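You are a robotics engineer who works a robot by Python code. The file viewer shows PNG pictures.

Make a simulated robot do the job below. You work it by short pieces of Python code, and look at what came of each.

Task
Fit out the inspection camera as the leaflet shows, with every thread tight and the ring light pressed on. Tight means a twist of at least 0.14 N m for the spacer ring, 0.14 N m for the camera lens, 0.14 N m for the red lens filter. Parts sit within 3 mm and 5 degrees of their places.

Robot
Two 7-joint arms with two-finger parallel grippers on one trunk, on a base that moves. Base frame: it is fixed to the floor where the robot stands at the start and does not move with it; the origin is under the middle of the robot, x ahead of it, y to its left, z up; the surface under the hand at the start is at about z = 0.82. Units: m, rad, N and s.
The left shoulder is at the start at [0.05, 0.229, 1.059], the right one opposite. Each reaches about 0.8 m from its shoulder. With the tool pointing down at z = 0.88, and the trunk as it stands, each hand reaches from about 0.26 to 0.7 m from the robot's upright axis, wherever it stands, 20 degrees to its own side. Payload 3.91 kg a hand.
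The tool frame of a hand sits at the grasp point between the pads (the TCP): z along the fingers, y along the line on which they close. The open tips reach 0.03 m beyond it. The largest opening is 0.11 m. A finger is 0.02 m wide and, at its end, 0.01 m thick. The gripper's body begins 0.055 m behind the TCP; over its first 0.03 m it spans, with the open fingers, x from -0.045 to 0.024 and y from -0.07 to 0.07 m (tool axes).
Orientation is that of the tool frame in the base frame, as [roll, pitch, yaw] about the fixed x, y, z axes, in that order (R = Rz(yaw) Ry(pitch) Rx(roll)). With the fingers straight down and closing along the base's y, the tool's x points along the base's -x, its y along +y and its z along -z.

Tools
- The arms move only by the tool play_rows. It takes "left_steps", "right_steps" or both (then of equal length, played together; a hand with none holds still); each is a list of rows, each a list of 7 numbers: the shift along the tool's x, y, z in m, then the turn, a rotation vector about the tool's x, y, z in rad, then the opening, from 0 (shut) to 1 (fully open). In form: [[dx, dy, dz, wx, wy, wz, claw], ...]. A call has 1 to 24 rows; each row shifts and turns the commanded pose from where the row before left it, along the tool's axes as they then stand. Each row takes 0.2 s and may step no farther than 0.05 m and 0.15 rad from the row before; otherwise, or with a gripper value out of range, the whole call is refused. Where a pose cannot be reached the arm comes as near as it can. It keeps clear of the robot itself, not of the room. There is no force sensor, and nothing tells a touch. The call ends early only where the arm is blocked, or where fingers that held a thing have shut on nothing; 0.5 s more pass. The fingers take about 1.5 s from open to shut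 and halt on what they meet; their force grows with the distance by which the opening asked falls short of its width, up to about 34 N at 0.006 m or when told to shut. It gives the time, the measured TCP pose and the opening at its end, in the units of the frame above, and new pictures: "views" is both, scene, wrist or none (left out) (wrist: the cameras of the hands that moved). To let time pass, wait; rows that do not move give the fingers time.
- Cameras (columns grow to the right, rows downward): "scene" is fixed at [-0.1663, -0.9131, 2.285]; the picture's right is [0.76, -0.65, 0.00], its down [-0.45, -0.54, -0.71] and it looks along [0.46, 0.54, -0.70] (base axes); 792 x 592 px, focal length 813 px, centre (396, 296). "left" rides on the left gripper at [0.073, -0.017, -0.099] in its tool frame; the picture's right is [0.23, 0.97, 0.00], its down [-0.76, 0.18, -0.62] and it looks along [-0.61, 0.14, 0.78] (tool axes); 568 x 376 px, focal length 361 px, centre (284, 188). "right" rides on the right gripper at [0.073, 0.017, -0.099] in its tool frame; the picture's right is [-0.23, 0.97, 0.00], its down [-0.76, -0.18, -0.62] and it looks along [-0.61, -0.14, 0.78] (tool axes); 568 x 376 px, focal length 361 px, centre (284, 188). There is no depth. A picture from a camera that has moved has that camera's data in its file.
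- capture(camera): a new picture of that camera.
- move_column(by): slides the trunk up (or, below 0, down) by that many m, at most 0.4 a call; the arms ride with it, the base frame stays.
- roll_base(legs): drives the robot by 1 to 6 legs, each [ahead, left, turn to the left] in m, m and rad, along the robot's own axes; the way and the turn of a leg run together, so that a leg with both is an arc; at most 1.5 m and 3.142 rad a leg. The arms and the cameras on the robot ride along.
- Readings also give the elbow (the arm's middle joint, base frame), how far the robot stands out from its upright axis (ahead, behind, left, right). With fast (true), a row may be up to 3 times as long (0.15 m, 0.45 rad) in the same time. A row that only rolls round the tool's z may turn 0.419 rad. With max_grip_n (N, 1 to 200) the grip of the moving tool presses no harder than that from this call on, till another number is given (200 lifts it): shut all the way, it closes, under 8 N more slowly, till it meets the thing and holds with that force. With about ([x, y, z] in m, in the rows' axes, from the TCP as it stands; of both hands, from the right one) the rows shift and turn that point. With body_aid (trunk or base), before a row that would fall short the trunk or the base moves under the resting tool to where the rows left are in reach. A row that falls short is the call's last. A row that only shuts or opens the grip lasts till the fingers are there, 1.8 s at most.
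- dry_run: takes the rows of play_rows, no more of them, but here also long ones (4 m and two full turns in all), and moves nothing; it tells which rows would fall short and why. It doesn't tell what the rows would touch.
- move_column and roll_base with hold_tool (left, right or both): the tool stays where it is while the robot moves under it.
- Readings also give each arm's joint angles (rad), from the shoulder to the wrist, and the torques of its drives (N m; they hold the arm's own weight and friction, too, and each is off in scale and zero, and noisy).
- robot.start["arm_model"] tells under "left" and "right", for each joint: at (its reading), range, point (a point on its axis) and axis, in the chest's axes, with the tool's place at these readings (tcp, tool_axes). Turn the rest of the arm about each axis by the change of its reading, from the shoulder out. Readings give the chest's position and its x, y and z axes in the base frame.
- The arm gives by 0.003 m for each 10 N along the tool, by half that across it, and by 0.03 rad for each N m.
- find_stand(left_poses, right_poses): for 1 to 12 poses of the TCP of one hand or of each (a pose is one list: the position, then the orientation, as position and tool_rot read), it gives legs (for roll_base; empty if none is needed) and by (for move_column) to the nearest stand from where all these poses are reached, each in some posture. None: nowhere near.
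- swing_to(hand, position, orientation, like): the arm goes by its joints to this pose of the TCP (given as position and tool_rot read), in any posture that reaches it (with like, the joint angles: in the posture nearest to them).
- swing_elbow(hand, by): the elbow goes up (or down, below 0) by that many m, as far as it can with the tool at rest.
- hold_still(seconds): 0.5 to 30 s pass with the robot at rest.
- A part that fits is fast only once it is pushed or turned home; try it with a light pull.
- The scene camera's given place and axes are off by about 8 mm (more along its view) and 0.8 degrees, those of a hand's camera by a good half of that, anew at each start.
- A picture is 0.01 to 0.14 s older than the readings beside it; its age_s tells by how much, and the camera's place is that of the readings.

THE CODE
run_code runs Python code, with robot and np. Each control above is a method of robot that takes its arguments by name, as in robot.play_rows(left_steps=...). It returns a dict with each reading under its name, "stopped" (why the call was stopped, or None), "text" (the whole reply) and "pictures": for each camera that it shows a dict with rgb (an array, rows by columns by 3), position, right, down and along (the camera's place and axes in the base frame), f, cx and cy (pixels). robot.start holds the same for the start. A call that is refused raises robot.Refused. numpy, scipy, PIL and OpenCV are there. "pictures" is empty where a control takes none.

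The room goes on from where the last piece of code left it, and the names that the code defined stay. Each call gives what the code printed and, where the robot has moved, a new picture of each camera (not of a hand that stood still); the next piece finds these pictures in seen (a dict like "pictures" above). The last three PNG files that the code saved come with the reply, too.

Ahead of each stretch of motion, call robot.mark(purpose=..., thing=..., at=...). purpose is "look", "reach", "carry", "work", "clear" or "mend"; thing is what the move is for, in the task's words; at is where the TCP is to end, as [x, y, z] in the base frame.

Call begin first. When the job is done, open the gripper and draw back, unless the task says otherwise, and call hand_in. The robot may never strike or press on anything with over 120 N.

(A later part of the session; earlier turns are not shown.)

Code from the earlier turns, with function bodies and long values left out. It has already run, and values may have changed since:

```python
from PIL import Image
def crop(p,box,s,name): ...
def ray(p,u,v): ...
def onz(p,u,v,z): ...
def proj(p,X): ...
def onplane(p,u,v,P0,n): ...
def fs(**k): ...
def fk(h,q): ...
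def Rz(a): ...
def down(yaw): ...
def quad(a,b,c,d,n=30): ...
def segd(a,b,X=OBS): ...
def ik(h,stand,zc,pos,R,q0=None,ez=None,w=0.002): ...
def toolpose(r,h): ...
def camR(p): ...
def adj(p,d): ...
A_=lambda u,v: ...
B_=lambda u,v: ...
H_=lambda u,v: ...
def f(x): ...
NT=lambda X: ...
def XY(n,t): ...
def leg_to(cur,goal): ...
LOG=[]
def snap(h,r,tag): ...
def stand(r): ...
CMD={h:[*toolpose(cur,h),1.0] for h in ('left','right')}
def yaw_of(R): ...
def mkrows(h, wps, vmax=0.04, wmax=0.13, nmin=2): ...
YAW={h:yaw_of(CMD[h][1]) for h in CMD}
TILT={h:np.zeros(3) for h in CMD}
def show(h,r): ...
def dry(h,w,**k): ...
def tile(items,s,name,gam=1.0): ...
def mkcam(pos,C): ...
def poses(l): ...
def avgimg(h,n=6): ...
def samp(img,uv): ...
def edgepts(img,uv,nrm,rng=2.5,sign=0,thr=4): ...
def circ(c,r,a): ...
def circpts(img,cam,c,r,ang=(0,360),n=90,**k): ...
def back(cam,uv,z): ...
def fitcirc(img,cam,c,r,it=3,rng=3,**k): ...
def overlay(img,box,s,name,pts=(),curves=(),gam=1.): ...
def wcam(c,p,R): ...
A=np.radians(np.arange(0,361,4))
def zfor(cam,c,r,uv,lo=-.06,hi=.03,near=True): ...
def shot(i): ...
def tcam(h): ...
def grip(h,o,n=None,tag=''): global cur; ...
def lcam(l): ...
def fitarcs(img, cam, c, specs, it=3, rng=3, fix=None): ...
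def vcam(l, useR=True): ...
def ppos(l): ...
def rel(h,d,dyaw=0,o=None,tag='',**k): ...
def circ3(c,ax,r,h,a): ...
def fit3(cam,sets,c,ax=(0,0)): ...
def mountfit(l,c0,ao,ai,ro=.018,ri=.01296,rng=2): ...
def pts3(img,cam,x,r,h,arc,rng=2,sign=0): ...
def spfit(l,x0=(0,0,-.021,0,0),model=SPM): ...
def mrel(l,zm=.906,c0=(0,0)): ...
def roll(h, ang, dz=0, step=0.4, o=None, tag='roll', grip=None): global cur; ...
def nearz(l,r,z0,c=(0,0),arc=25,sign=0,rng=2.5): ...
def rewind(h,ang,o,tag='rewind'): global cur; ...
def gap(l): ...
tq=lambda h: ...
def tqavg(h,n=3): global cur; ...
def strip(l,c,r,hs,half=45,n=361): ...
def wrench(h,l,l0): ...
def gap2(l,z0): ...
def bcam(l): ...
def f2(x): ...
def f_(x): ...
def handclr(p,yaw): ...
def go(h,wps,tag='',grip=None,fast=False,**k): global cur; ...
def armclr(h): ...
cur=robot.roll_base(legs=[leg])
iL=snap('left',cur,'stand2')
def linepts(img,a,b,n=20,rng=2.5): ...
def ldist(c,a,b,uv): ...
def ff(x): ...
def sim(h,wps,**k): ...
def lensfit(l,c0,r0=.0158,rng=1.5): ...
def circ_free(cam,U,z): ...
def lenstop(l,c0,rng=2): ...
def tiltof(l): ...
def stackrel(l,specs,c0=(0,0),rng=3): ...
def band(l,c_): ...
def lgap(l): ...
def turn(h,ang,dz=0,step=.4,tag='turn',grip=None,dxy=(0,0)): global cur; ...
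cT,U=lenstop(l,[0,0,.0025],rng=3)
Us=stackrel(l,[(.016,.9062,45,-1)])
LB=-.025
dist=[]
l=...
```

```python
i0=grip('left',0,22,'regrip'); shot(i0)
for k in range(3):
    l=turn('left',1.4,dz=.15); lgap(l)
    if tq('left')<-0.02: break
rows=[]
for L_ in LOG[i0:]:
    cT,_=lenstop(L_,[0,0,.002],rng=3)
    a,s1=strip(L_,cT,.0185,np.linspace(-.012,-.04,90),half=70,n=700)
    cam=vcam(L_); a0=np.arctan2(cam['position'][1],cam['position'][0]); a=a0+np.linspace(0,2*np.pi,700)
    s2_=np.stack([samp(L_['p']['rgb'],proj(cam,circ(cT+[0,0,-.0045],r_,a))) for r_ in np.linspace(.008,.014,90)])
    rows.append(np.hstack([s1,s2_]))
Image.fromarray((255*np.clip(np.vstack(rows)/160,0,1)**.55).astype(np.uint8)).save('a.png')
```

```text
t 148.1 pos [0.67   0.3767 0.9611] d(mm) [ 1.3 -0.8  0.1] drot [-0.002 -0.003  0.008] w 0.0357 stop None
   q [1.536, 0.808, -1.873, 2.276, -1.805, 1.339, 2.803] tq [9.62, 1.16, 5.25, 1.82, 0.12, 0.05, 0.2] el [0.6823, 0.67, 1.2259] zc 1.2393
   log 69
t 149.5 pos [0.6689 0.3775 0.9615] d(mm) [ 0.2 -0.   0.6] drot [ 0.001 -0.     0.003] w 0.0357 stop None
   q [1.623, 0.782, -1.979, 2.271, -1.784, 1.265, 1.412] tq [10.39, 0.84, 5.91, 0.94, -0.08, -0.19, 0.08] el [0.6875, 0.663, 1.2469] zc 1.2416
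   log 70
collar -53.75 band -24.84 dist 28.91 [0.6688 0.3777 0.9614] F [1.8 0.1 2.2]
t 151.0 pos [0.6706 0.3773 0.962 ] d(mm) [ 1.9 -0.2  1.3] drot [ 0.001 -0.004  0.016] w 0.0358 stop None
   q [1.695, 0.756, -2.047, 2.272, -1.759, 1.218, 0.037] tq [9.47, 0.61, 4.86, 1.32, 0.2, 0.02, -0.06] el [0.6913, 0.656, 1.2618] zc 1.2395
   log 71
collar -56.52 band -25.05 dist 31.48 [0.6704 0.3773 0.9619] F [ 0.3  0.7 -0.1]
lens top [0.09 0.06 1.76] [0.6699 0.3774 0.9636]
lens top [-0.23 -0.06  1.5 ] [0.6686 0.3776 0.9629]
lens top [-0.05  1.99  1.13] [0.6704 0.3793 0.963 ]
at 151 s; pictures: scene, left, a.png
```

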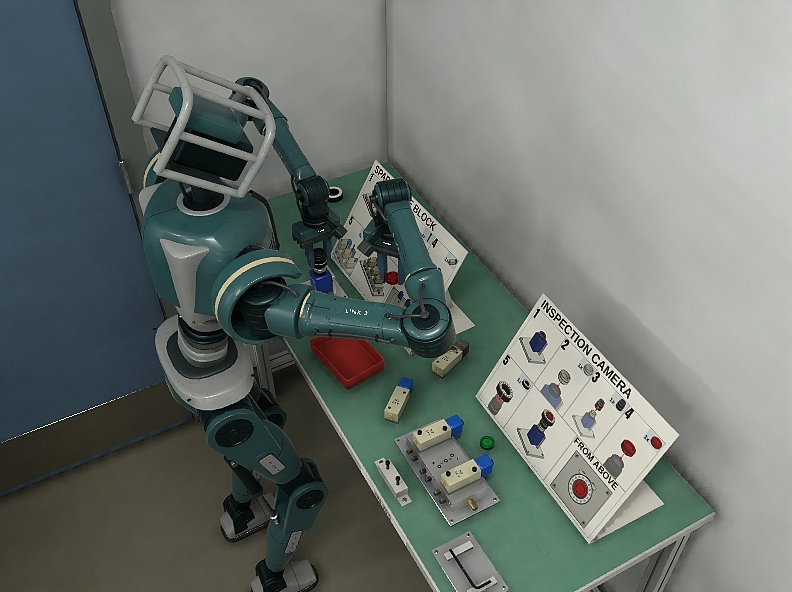

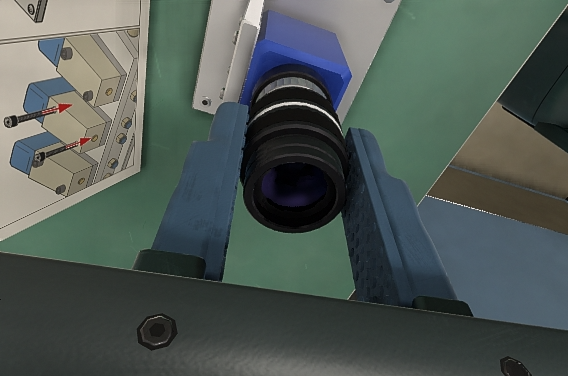

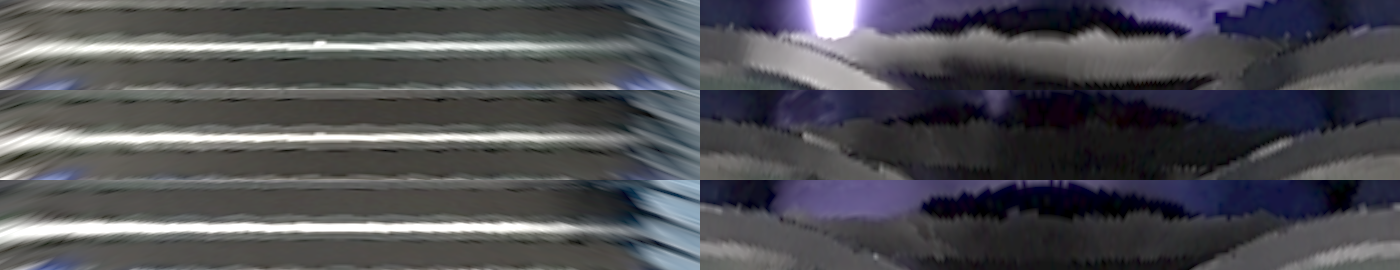

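```python
z=[L_['r']['left_joint torques'][6] for L_ in LOG[:71]]; print('zero',np.mean(z),np.std(z))
l=roll('left',0.3,step=.15,grip=26); tqavg('left',1)
tile([(LOG[i]['p'],(225,50,365,160)) for i in (69,70,71,72)],5,'a.png',.6)
for i in (69,70,71,72):
    L_=LOG[i]; a=nearz(L_,.016,-.054,sign=-1,rng=1.8); b=np.nanmean([nearz(L_,.0185,LB-.001,sign=-1,rng=2.5),nearz(L_,.0185,LB+.001,sign=1,rng=2.5)]); print(i,(b-a)*1e3)
```

```text
zero 0.16084507042253518 0.03446764062634914
t 151.8 pos [0.6702 0.3774 0.962 ] d(mm) [ 1.5 -0.1  1.3] drot [ 0.002 -0.     0.016] w 0.0359 stop None
   q [1.71, 0.747, -2.072, 2.272, -1.761, 1.199, -0.253] tq [10.36, -0.12, 5.42, 1.17, 0.05, 0.07, -0.07] el [0.6883, 0.6537, 1.2662] zc 1.2415
   log 72
tq [-0.07, 0.05] -0.010000000000000002
69 29.294479726284056
70 28.914653037529938
71 nan
72 nan
at 152 s; pictures: scene, left, a.png
```

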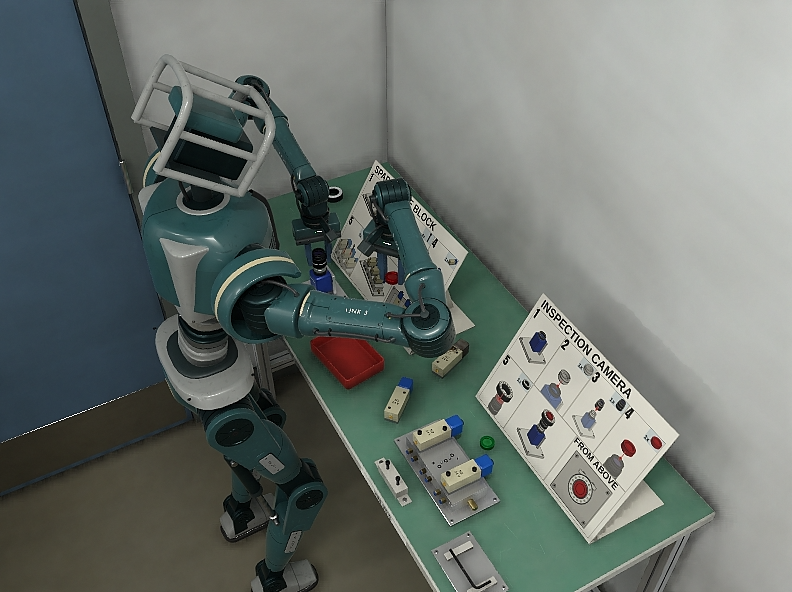

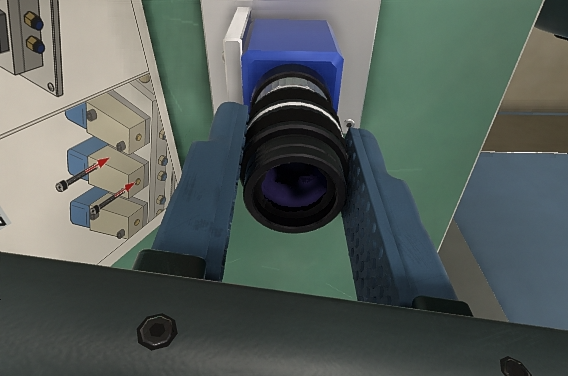

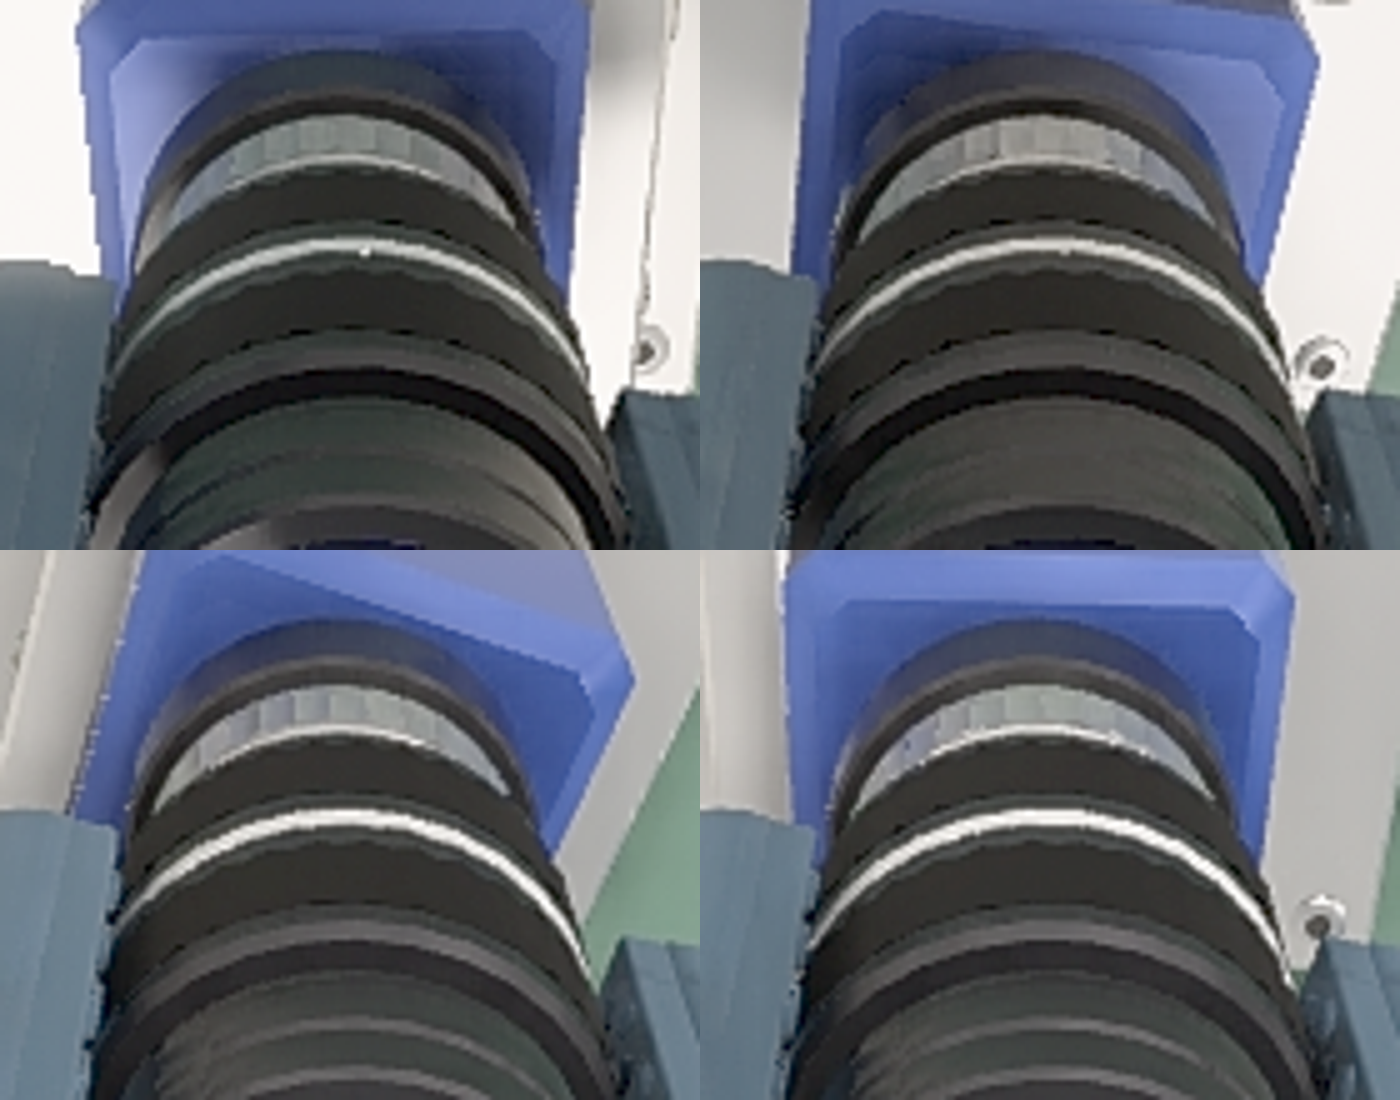

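```python
robot.mark(purpose='clear',thing='camera lens',at=[0.67,0.378,1.03])
l=shot(grip('left',0.056,None,'release')); print(YAW)
cT,U=lenstop(l,[0,0,.002],rng=3); LENS=cT+ppos(l)
cam=bcam(LOG[iL]); c,r_,uv,e=fitcirc(LOG[iL]['p']['rgb'],cam,[.9451,.6901,.835],.026,sign=-1); print('ring',c,r_); c2,r2,uv,e=fitcirc(LOG[iL]['p']['rgb'],cam,c,.017,sign=1); print(c2,r2)
TILT['left']=np.zeros(3)
w=[([0.671,0.380,1.02],None,None),([0.74,0.48,1.06],1.2,None),([0.86,0.62,1.03],1.3,None),([0.943,0.687,0.95],1.38,0.075)]
sim('left',w,vmax=.038)
```

```text
t 152.8 pos [0.6702 0.3773 0.9621] d(mm) [ 1.5 -0.2  1.4] drot [ 0.001 -0.003  0.004] w 0.0557 stop None
   q [1.71, 0.747, -2.072, 2.272, -1.761, 1.197, -0.265] tq [10.19, 0.15, 4.95, 0.97, 0.18, 0.06, 0.12] el [0.6883, 0.6537, 1.2662] zc 1.2415
   log 73
{'left': np.float64(1.1500000000000001), 'right': np.float64(0.44959265358979306)}
lens top [0.48 1.98 1.15] [0.6701 0.3783 0.963 ]
ring [0.9463 0.6918 0.835 ] 0.0275975267101465
[0.9463 0.692  0.835 ] 0.018279831297512664
max step 0.046 0.022
1 [0.67  0.379 1.014] [ 1.83  0.8  -1.99  2.32 -1.6   1.28 -0.32] 0.000 el [0.541 0.783] 1.292 fore 0.249 hand 0.13
3 [0.698 0.42  1.048] [ 1.92  0.97 -1.97  2.29 -1.49  1.36 -0.52] 0.000 el [0.5   0.818] 1.299 fore 0.252 hand 0.131
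5 [0.746 0.488 1.06 ] [ 1.96  1.16 -1.98  2.15 -1.47  1.44 -0.8 ] 0.000 el [0.45 0.85] 1.287 fore 0.236 hand 0.106
7 [0.793 0.547 1.053] [ 1.94  1.23 -2.01  1.95 -1.49  1.45 -1.03] 0.000 el [0.432 0.86 ] 1.277 fore 0.229 hand 0.082
9 [0.842 0.602 1.037] [ 1.89  1.22 -2.02  1.7  -1.48  1.41 -1.23] 0.000 el [0.436 0.859] 1.272 fore 0.238 hand 0.094
11 [0.889 0.646 1.011] [ 1.8   1.14 -2.03  1.4  -1.43  1.34 -1.4 ] 0.000 el [0.461 0.848] 1.266 fore 0.253 hand 0.117
13 [0.932 0.679 0.964] [ 1.63  1.   -2.01  1.05 -1.34  1.25 -1.58] 0.000 el [0.5   0.825] 1.244 fore 0.267 hand 0.119
14 [0.943 0.687 0.95 ] [ 1.58  0.95 -2.    0.93 -1.3   1.23 -1.64] 0.000 el [0.513 0.814] 1.234 fore 0.273 hand 0.123
15 every row is in reach
at 153 s; pictures: scene, left
```

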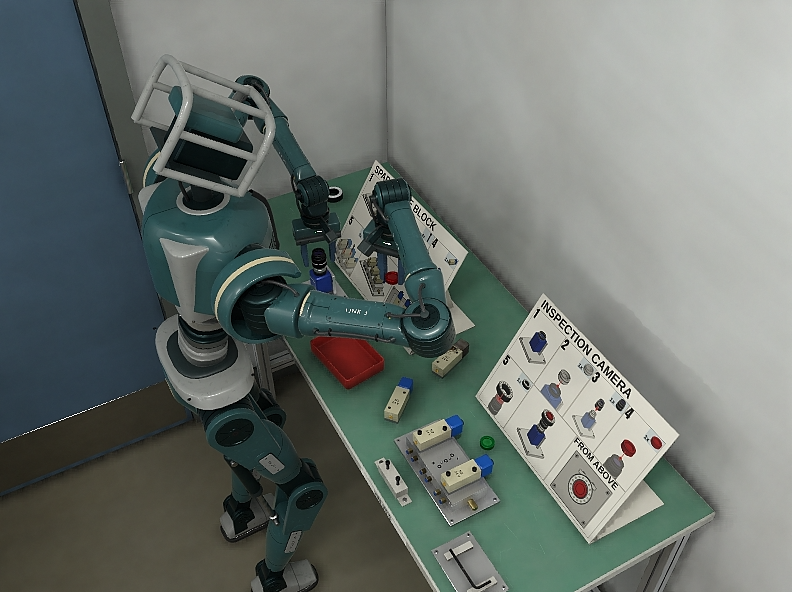

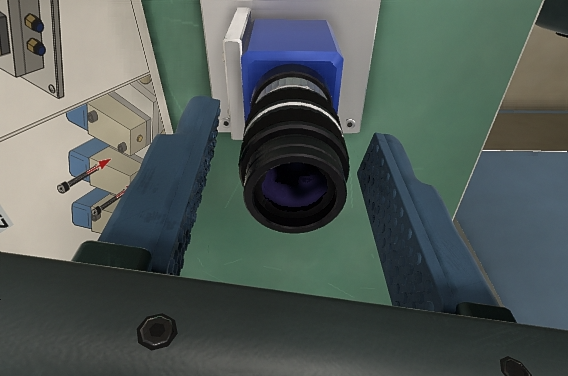

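```python
w=[([0.671,0.380,1.02],None,None),([0.76,0.455,1.08],1.2,None),([0.87,0.59,1.06],1.3,None),([0.943,0.686,0.95],1.38,0.075)]
sim('left',w,vmax=.038)
robot.mark(purpose='reach',thing='ring light',at=[0.946,0.691,0.855])
l=shot(go('left',w,'rg_hover',vmax=.038)); armclr('left'); iRH=len(LOG)-1
wr=[([0.66,0.22,1.14],0.95,None),([0.6705,0.377,1.085],1.35,None)]
sim('right',wr,vmax=.036,wmax=.11)
```

```text
max step 0.043 0.022
1 [0.67  0.379 1.012] [ 1.82  0.8  -2.    2.31 -1.6   1.27 -0.32] 0.000 el [0.542 0.783] 1.291 fore 0.248 hand 0.129
3 [0.702 0.405 1.058] [ 1.93  0.91 -1.94  2.25 -1.45  1.37 -0.5 ] 0.000 el [0.511 0.807] 1.306 fore 0.254 hand 0.13
5 [0.761 0.456 1.08 ] [ 1.96  1.03 -1.94  2.07 -1.41  1.45 -0.76] 0.000 el [0.481 0.83 ] 1.302 fore 0.237 hand 0.099
7 [0.809 0.511 1.076] [ 1.95  1.1  -1.96  1.89 -1.43  1.47 -0.97] 0.000 el [0.465 0.842] 1.292 fore 0.224 hand 0.075
9 [0.854 0.569 1.065] [ 1.92  1.13 -1.98  1.67 -1.43  1.47 -1.17] 0.000 el [0.46  0.846] 1.284 fore 0.232 hand 0.075
11 [0.892 0.618 1.045] [ 1.85  1.1  -1.99  1.44 -1.42  1.42 -1.34] 0.000 el [0.469 0.842] 1.277 fore 0.248 hand 0.111
13 [0.924 0.66  0.994] [ 1.71  1.03 -2.    1.17 -1.38  1.31 -1.5 ] 0.000 el [0.491 0.83 ] 1.257 fore 0.259 hand 0.108
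15 [0.943 0.686 0.95 ] [ 1.57  0.95 -1.99  0.93 -1.31  1.24 -1.63] 0.000 el [0.513 0.815] 1.233 fore 0.272 hand 0.122
16 every row is in reach
t 156.5 pos [0.9415 0.6888 0.9498] d(mm) [-1.5  2.8 -0.2] drot [-0.005  0.     0.007] w 0.0746 stop None
   q [1.58, 0.956, -1.998, 0.944, -1.306, 1.236, -1.628] tq [13.15, 1.11, 4.71, -0.9, 0.14, 0.03, 0.23] el [0.657, 0.7065, 1.2366] zc 1.2398
   log 74
forearm axis clr 0.274 elbow nt [0.511 0.817]
max step 0.035 0.105
1 [0.645 0.1   1.149] [ 1.68  0.71 -1.34  2.14 -1.33  1.78 -2.45] 0.000 el [ 0.567 -0.069] 1.272 fore 0.323 hand 0.192
3 [0.655 0.168 1.145] [ 1.68  0.47 -1.36  2.05 -1.36  1.76 -2.52] 0.000 el [ 0.604 -0.006] 1.276 fore 0.308 hand 0.186
5 [0.661 0.235 1.138] [ 1.68  0.25 -1.39  1.92 -1.4   1.73 -2.62] 0.000 el [0.624 0.061] 1.276 fore 0.289 hand 0.183
7 [0.667 0.301 1.119] [ 1.66  0.04 -1.43  1.76 -1.46  1.69 -2.75] 0.000 el [0.629 0.125] 1.27 fore 0.270 hand 0.177
9 [0.67  0.361 1.093] [ 1.63 -0.15 -1.48  1.59 -1.51  1.65 -2.9 ] 0.000 el [0.623 0.183] 1.259 fore 0.261 hand 0.17
10 [0.67  0.377 1.085] [ 1.62 -0.2  -1.5   1.54 -1.53  1.63 -2.94] 0.000 el [0.619 0.199] 1.255 fore 0.261 hand 0.168
11 every row is in reach
at 156 s; pictures: scene, left
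```

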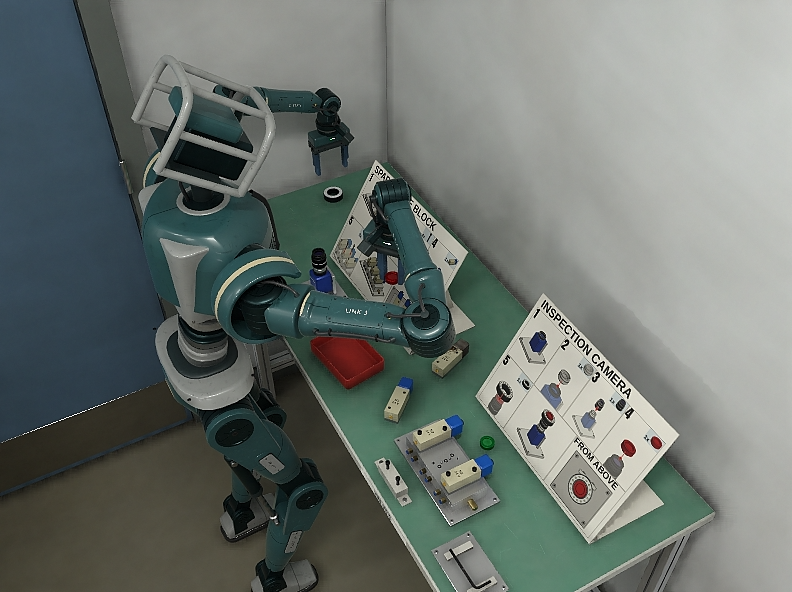

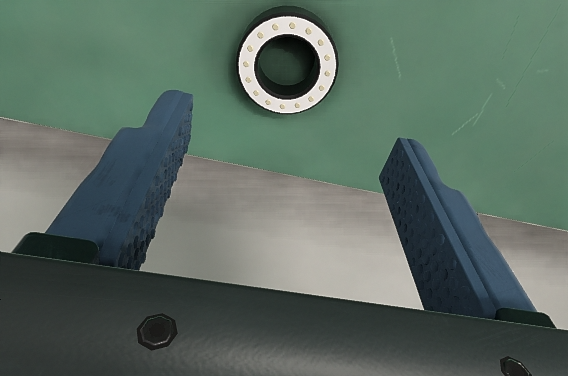

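```python
robot.mark(purpose='carry',thing='red lens filter',at=[0.6698,0.3778,0.998])
wr=[([0.66,0.22,1.14],0.88,None),([0.6705,0.377,1.08],1.22,None)]
l=shot(go('right',wr,'rd_cm',vmax=.036,wmax=.11)); armclr('right')
cam=vcam(l); p_=ppos(l); print(p_,tiltof(l))
overlay(l['p']['rgb'],(205,10,365,190),7,'a.png',[],[proj(cam,circ(np.array([.6698,.3778,.963])-p_,.016,A))],.5)
```

```text
t 159.1 pos [0.6712 0.3783 1.0775] d(mm) [ 0.7  1.3 -2.5] drot [-0.006 -0.004  0.005] w 0.0313 stop None
   q [1.602, -0.206, -1.51, 1.534, -1.546, 1.632, -2.81] tq [10.86, 1.04, 6.2, -0.96, -0.13, 0.08, -0.01] el [0.6446, 0.0794, 1.252] zc 1.2399
   log 75
forearm axis clr 0.259 elbow nt [0.618 0.2  ]
[0.6705 0.3785 1.0775] [array([-2.2,  4.3]), array([-3.8,  5.9]), array([-3.9,  5.7])]
at 159 s; pictures: scene, right, a.png
```

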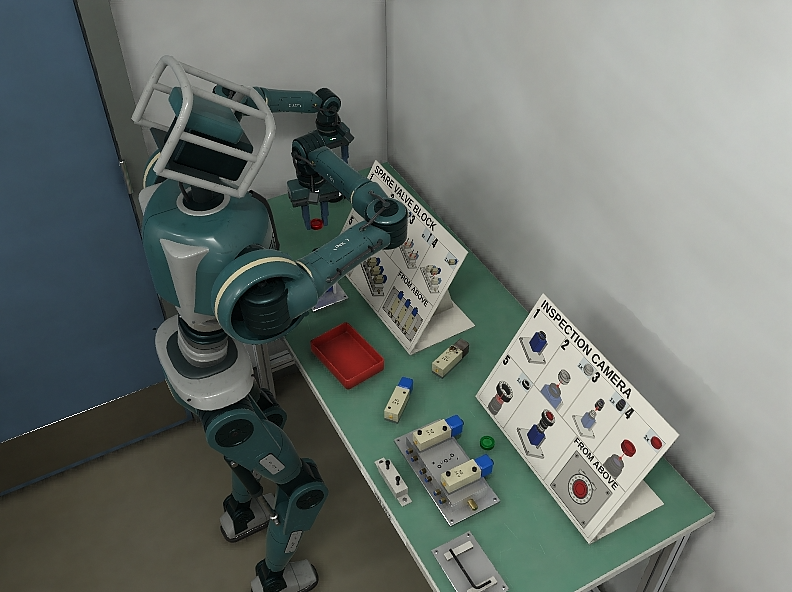

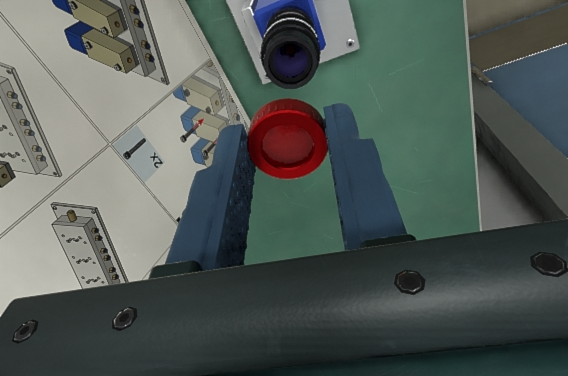

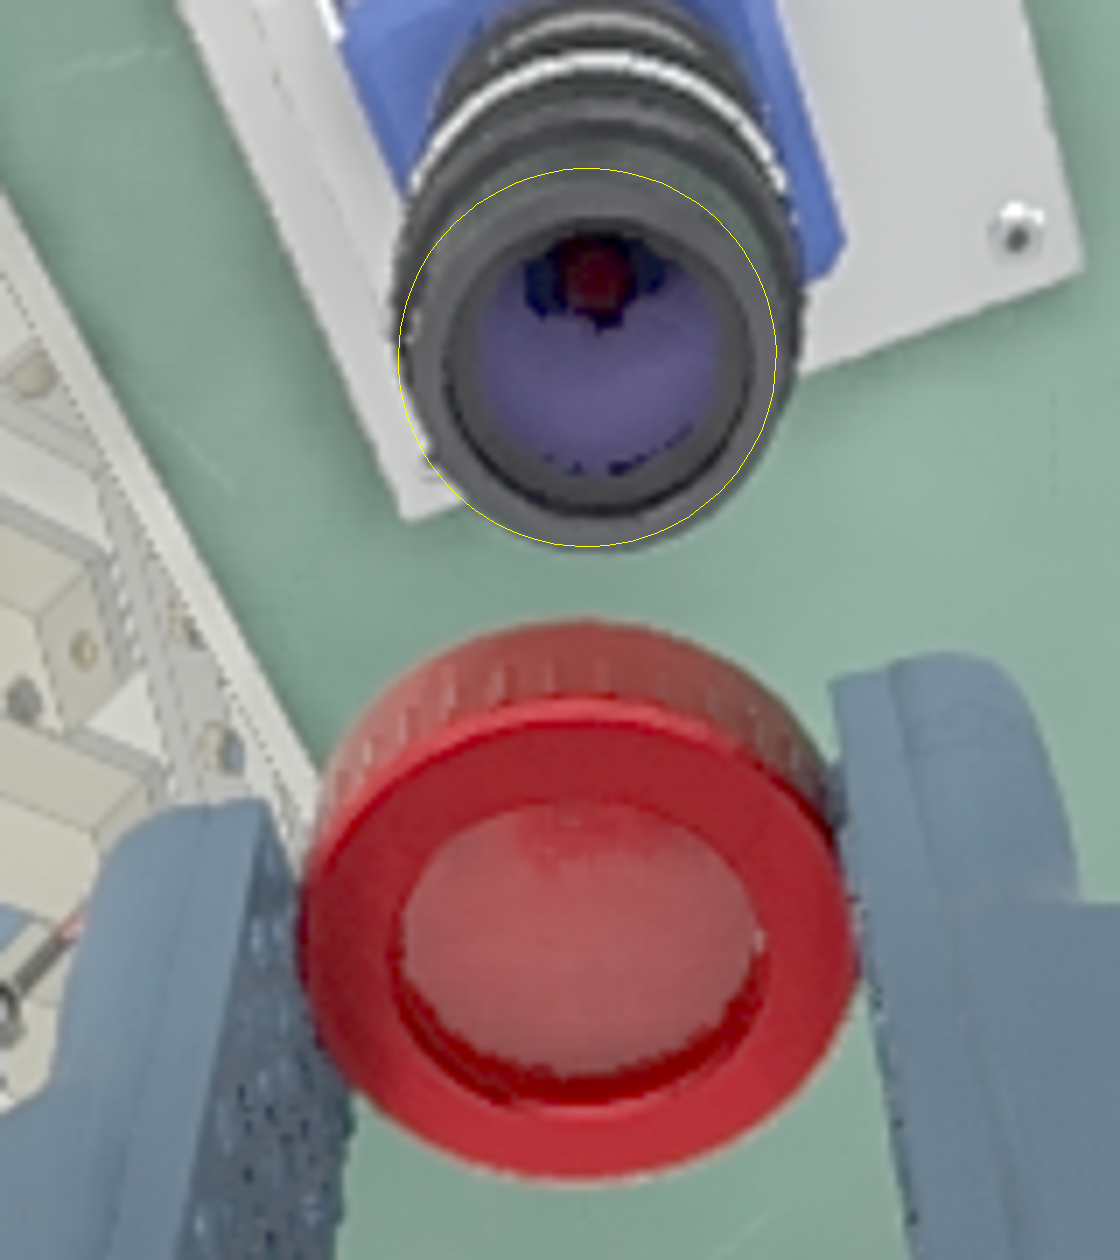

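```python
c0=back(cam,(290.6,61.7),.963-p_[2])[0]
c,rs,U,e=fitarcs(l['p']['rgb'],cam,c0,[(.016,0,[(110,250)],1)],rng=1.5,fix=True); print(c0*1e3,c*1e3,c+p_)
print('band',[(fitarcs(l['p']['rgb'],cam,c+[0,0,h_],[(.0185,0,[(-55,55)],sg)],rng=2,fix=True,it=4)[0]*1e3).round(2) for h_,sg in ((-.0283,-1),(-.0253,1))])
def filt(l,z=-.0217):
    cam=vcam(l); c,rs,U,e=fitarcs(l['p']['rgb'],cam,[0,0,z],[(.016,0,[(-180,180)],0)],rng=2.5); c=cam['position']+(c-cam['position'])*.01595/rs[0]
    hb=nearz(l,.016,c[2]-.0095,c=c[:2])-c[2]; print('filter top',(c*1e3).round(2),'collar h %.2f'%(hb*1e3)); return c,U
filt(LOG[45]); filt(l)
TILT['right']=np.array([0.004,0.003,0])
l=shot(go('right',[(CMD['right'][0]+c+[0,0,.045],None,None)],'rd_near2',vmax=.025)); lfree=l
cam=vcam(l); p_=ppos(l); print(p_,tiltof(l))
LSP=[(.016,.963,50,-1),(.0185,.963-.0283,60,-1),(.0185,.963-.0253,60,1)]
Us=stackrel(l,LSP,rng=2); cF,U=filt(l)
overlay(l['p']['rgb'],(205,10,365,190),7,'a.png',Us+U,[],.5)
```

```text
[  -1.7882   -0.5003 -114.5268] [  -1.168     0.3707 -114.5268] [0.6694 0.3789 0.963 ]
band [array([  -1.4 ,    0.07, -142.83]), array([  -0.99,    0.68, -139.83])]
filter top [  0.13  -0.18 -21.73] collar h -9.31
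filter top [  0.59   0.26 -22.77] collar h -9.55
t 160.4 pos [0.6706 0.3775 1.0089] d(mm) [ 1.3  0.1 -1.6] drot [-0.005  0.002  0.003] w 0.0313 stop None
   q [1.492, -0.199, -1.634, 1.534, -1.642, 1.522, -2.812] tq [10.98, 0.03, 5.83, -0.7, -0.09, 0.07, -0.07] el [0.6459, 0.0765, 1.2156] zc 1.2399
   log 76
[0.6701 0.3776 1.0085] [array([4.7, 1. ]), array([4.2, 1.4]), array([5.3, 1.3])]
0.016 0.963 [ -0.41  -0.95 -45.54] 27 0.214
0.0185 0.9347 [ -0.16   1.33 -73.84] 40 0.097
0.0185 0.9377 [  0.63  -0.62 -70.84] 24 0.21
filter top [  0.32   0.37 -22.71] collar h -10.04
at 160 s; pictures: scene, right, a.png
```

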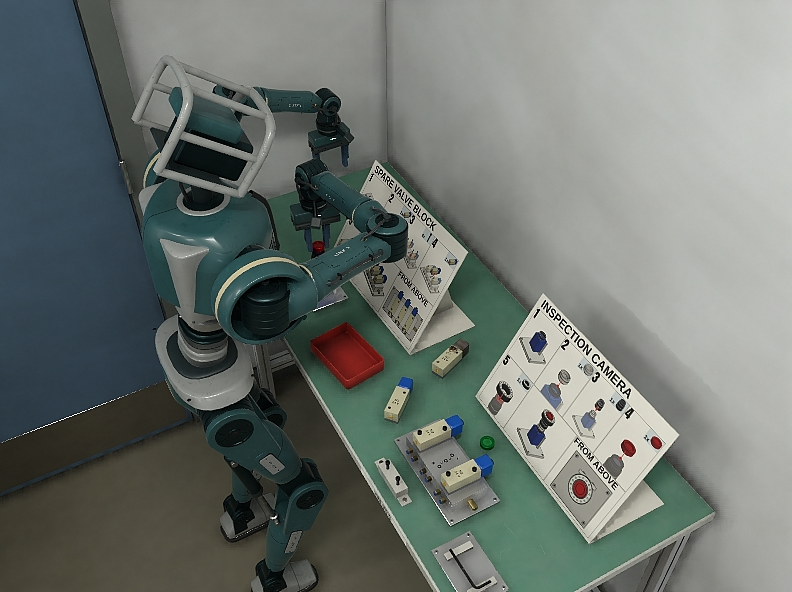

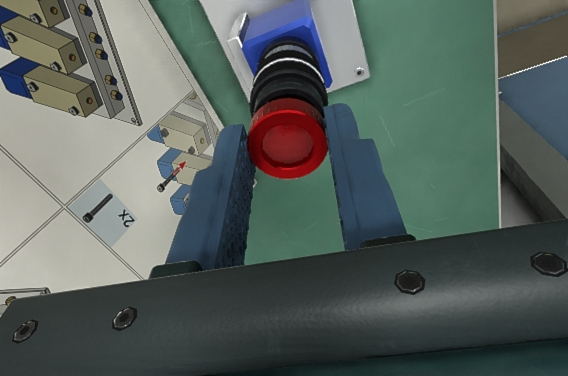

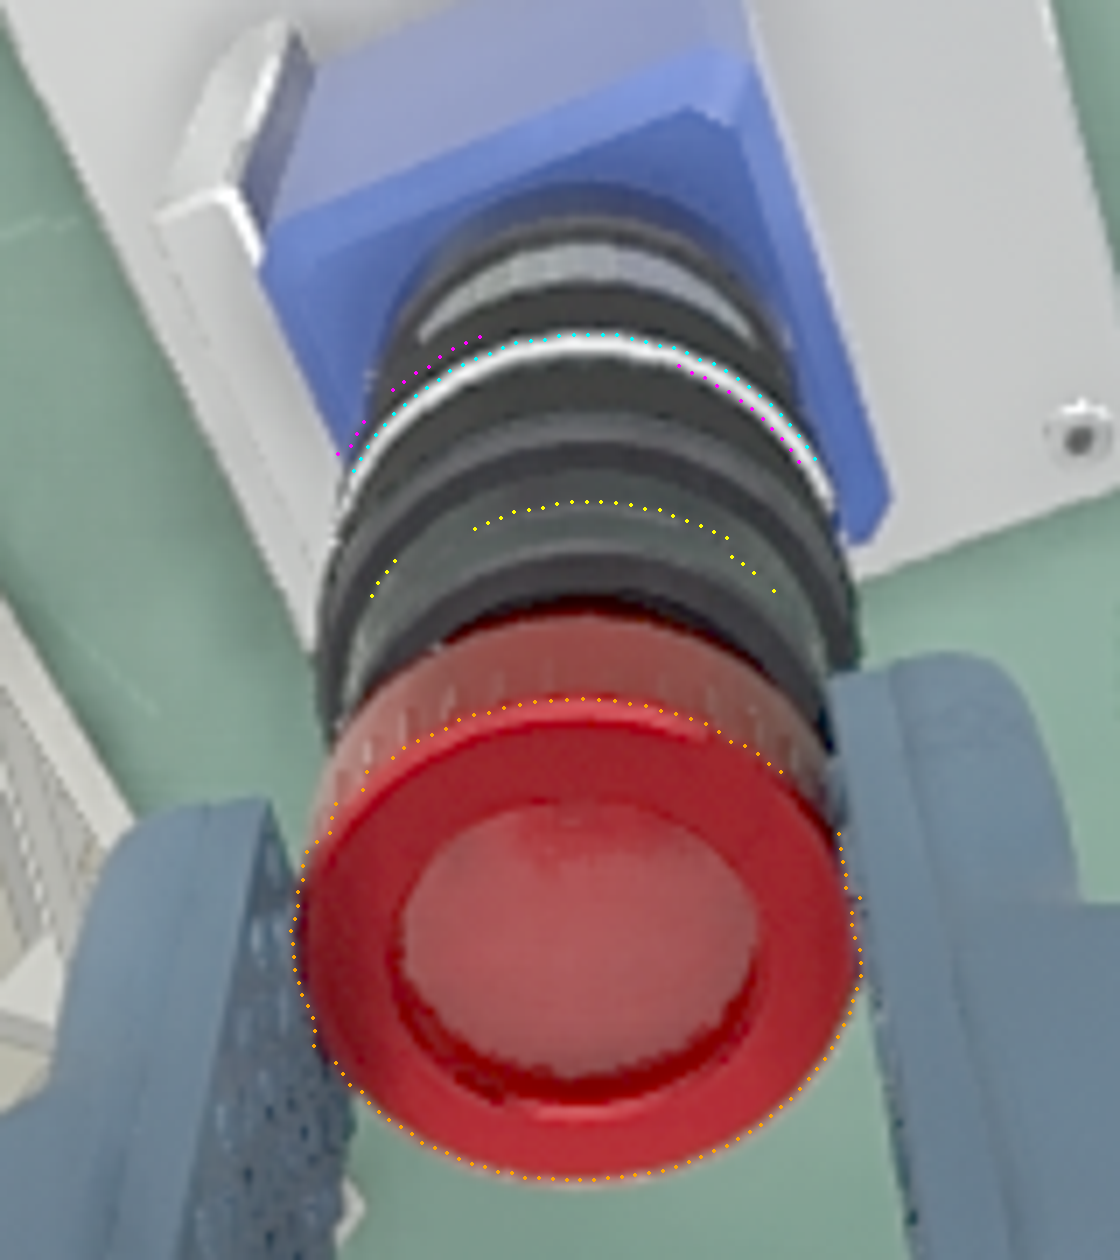

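```python
Us=stackrel(l,[(.016,.963,55,-1),(.013,.963,35,1),(.0185,.963-.0283,60,-1),(.0185,.963-.0253,60,1),(.0185,.963-.040,35,1),(.016,.9062,40,-1),(.018,.9051,40,-1)],c0=(-.0002,.0014),rng=1.6)
print(poses(l)[0],poses(l)[2],l['pos'])
overlay(l['p']['rgb'],(205,10,365,190),7,'a.png',Us,[],.5)
# scale check from the hover view (full outline) and lens-top height from left-hand views
lh=LOG[75]; ch,rs,U,e=fitarcs(lh['p']['rgb'],vcam(lh),[-.0013,.0002,.963-ppos(lh)[2]],[(.016,0,[(110,250)],1),(.016,0,[(-50,50)],-1)],rng=1.3,fix=True); print(circ_free(vcam(lh),U,ch[2]))
```

```text
0.016 0.963 [ -0.19   1.44 -45.54] 19 0.109
0.013 0.963 [  0.     1.44 -45.54] 23 0.112
0.0185 0.9347 [ -0.16   1.33 -73.84] 40 0.097
0.0185 0.9377 [  0.02   1.55 -70.84] 40 0.077
0.0185 0.9229999999999999 [ -0.16   1.39 -85.54] 23 0.025
0.016 0.9062 [  -0.1     1.51 -102.34] 26 0.041
0.018 0.9051 [  -0.05    1.43 -103.44] 18 0.059
[0.6702 0.3792 1.0082] [0.6694 0.3761 1.0085] [0.6706 0.3775 1.0089]
(array([-0.0012,  0.0003, -0.1145]), np.float64(0.0160303484596697))
at 160 s; pictures: a.png
```

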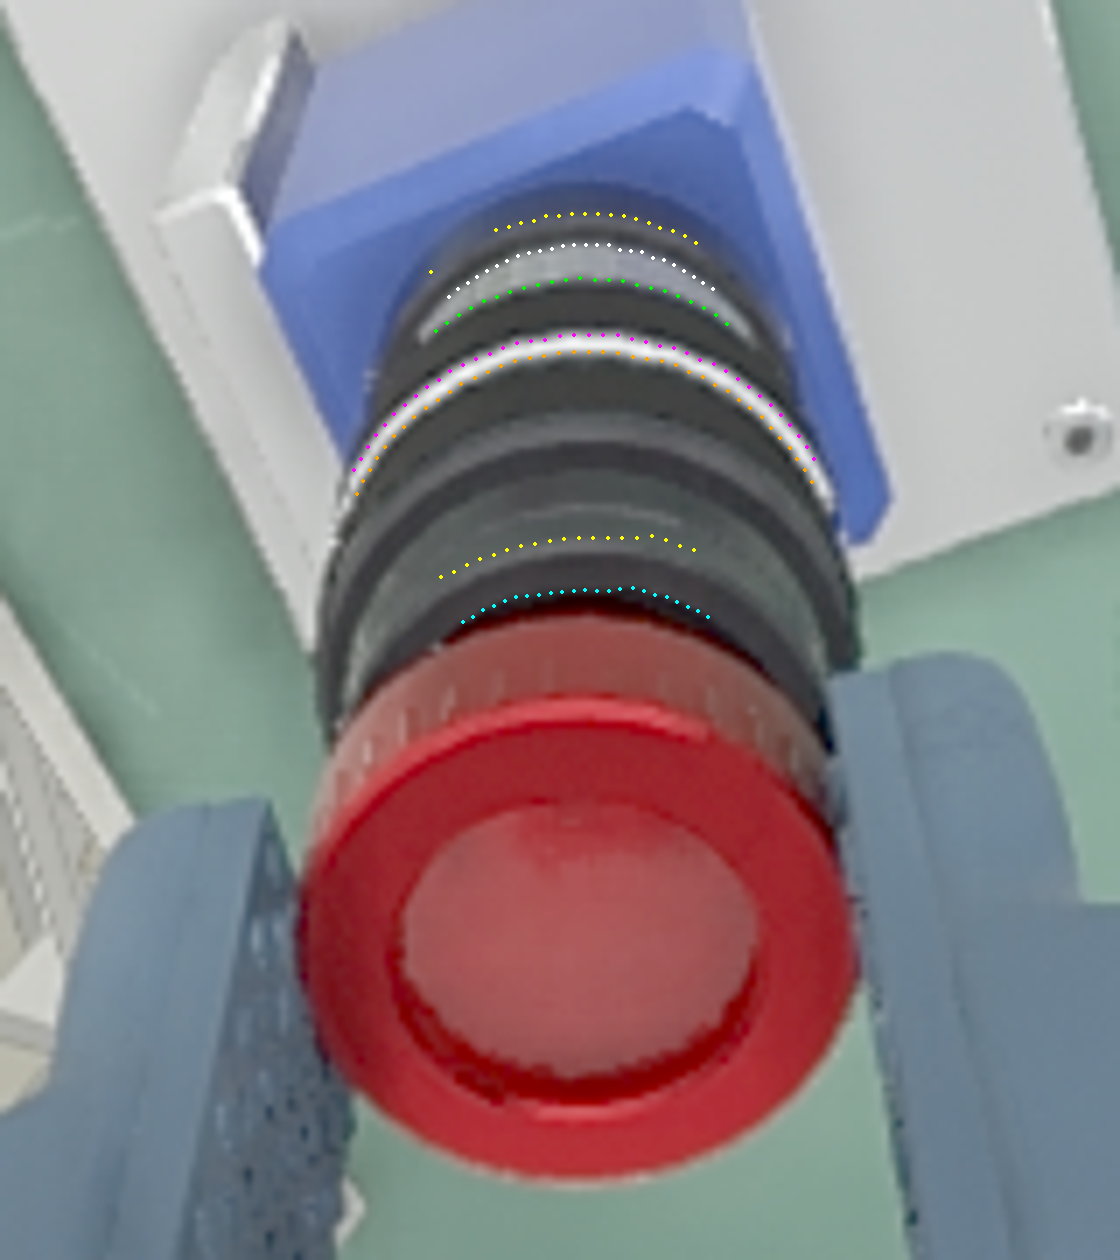

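```python
TILT['right']=np.array([0.004,0.0,0])
l=rel('right',[-.2,1.4,-7.7],tag='rd_mouth',vmax=.004); lfree=l
print(ppos(l),tiltof(l))
LSP=[(.016,.963,45,-1),(.0185,.963-.0283,60,-1),(.0185,.963-.0253,60,1),(.0185,.963-.040,35,1),(.016,.9062,40,-1)]
Us=stackrel(l,LSP,rng=2); cF,U=filt(l)
overlay(l['p']['rgb'],(205,10,365,190),7,'a.png',Us,[],.5)
```

```text
t 161.4 pos [0.6701 0.3792 1.0005] d(mm) [ 1.   0.4 -2.3] drot [-0.005  0.005  0.003] w 0.0313 stop None
   q [1.48, -0.204, -1.648, 1.525, -1.653, 1.508, -2.813] tq [10.91, -0.77, 6.03, -0.56, -0.1, 0.06, -0.03] el [0.6447, 0.0776, 1.2112] zc 1.2399
   log 77
[0.6697 0.3788 1.001 ] [array([ 4.1, -1.8]), array([ 4. , -0.5]), array([5.3, 1.3])]
0.016 0.963 [  0.13   0.45 -37.97] 20 0.064
0.0185 0.9347 [  0.1    0.28 -66.27] 40 0.094
0.0185 0.9377 [  0.17   0.47 -63.27] 40 0.092
0.0185 0.9229999999999999 [  0.06   0.35 -77.97] 23 0.053
0.016 0.9062 [  0.1    0.5  -94.77] 26 0.041
filter top [  0.28   0.34 -22.58] collar h -9.99
at 161 s; pictures: scene, right, a.png
```

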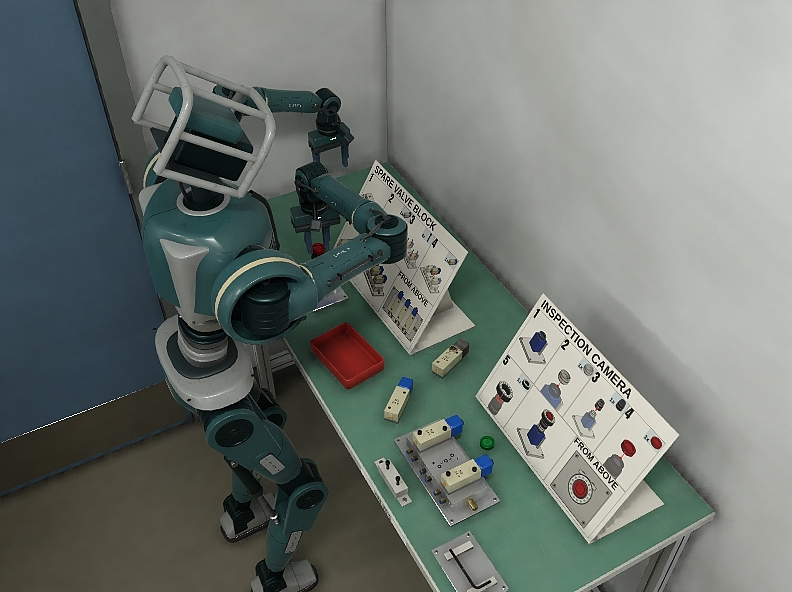

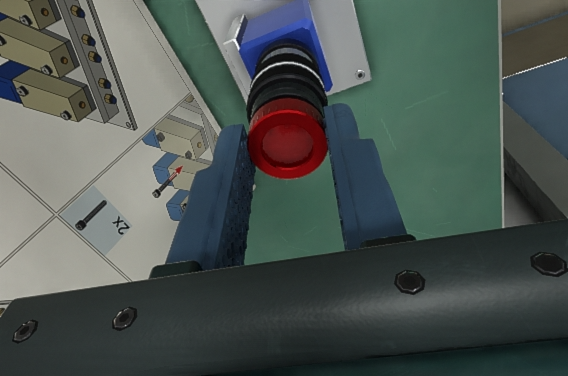

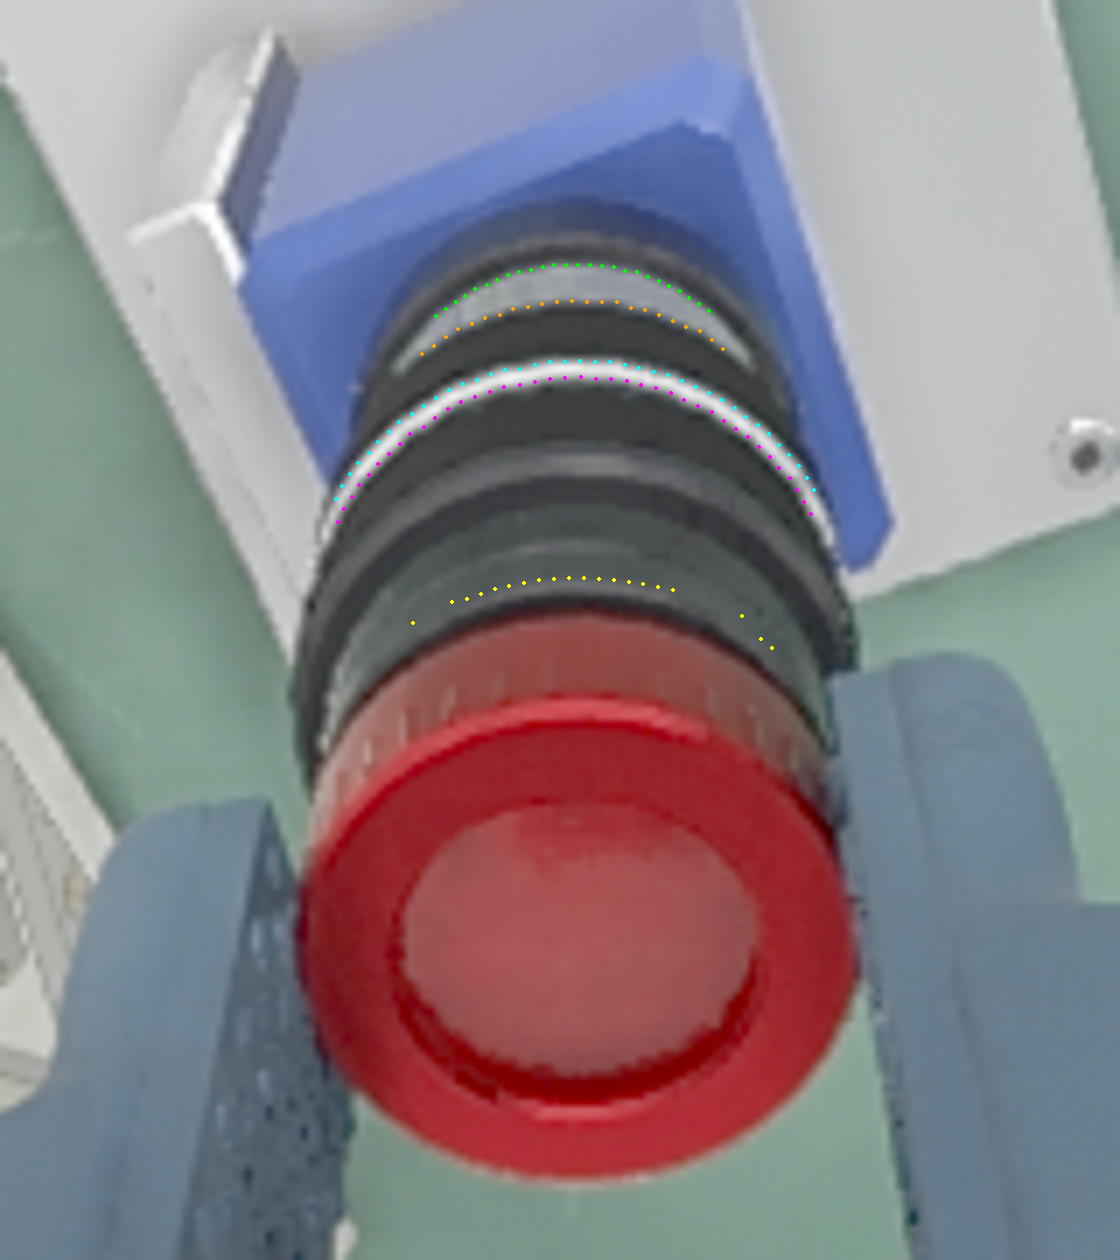

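```python
l=rel('right',[0,.25,-4.2],tag='rd_in',vmax=.003)
print(ppos(l),tiltof(l),wrench('right',l,lfree))
Us=stackrel(l,LSP[1:],rng=2); cF,U=filt(l)
FZ=-.022
def fgap(l):
    p_=ppos(l); zb=.963-.0268-p_[2]
    b=np.nanmean([nearz(l,.0185,zb-.0012,sign=-1,rng=2.6),nearz(l,.0185,zb+.0012,sign=1,rng=2.6)]); t=nearz(l,.016,FZ,sign=0,rng=2.2); c=nearz(l,.016,t-.0095,sign=0,rng=2)
    print('band %.2f ftop %.2f fbot %.2f dist %.2f %.2f'%(b*1e3,t*1e3,c*1e3,(t-b)*1e3,(c-b)*1e3),p_,'F',wrench('right',l,lfree)); return (t-b)*1e3
fgap(lfree);fgap(l)
overlay(l['p']['rgb'],(205,10,365,190),7,'a.png',Us,[],.5)
```

```text
t 162.2 pos [0.6709 0.3785 0.9988] d(mm) [ 1.8 -0.5  0.2] drot [-0.006  0.003  0.003] w 0.0313 stop None
   q [1.477, -0.206, -1.653, 1.524, -1.658, 1.506, -2.813] tq [9.11, -0.42, 4.44, -0.85, 0.06, -0.16, -0.08] el [0.6447, 0.0795, 1.2084] zc 1.24
   log 78
[0.67   0.3785 0.9987] [array([0.4, 1.3]), array([1.5, 1.9]), array([3.5, 1.9])] [ 0.5  0.6 -6. ]
0.0185 0.9347 [  0.03  -0.06 -63.96] 40 0.078
0.0185 0.9377 [  0.09   0.15 -60.96] 40 0.084
0.0185 0.9229999999999999 [ -0.01  -0.02 -75.66] 23 0.033
0.016 0.9062 [  0.03   0.12 -92.46] 26 0.054
filter top [  0.14   0.   -22.24] collar h -9.64
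band -63.66 ftop -21.47 fbot -31.60 dist 42.18 32.06 [0.6697 0.3788 1.001 ] F [0. 0. 0.]
band -62.26 ftop -21.88 fbot -31.67 dist 40.38 30.60 [0.67   0.3785 0.9987] F [ 0.5  0.6 -6. ]
at 162 s; pictures: scene, a.png
```

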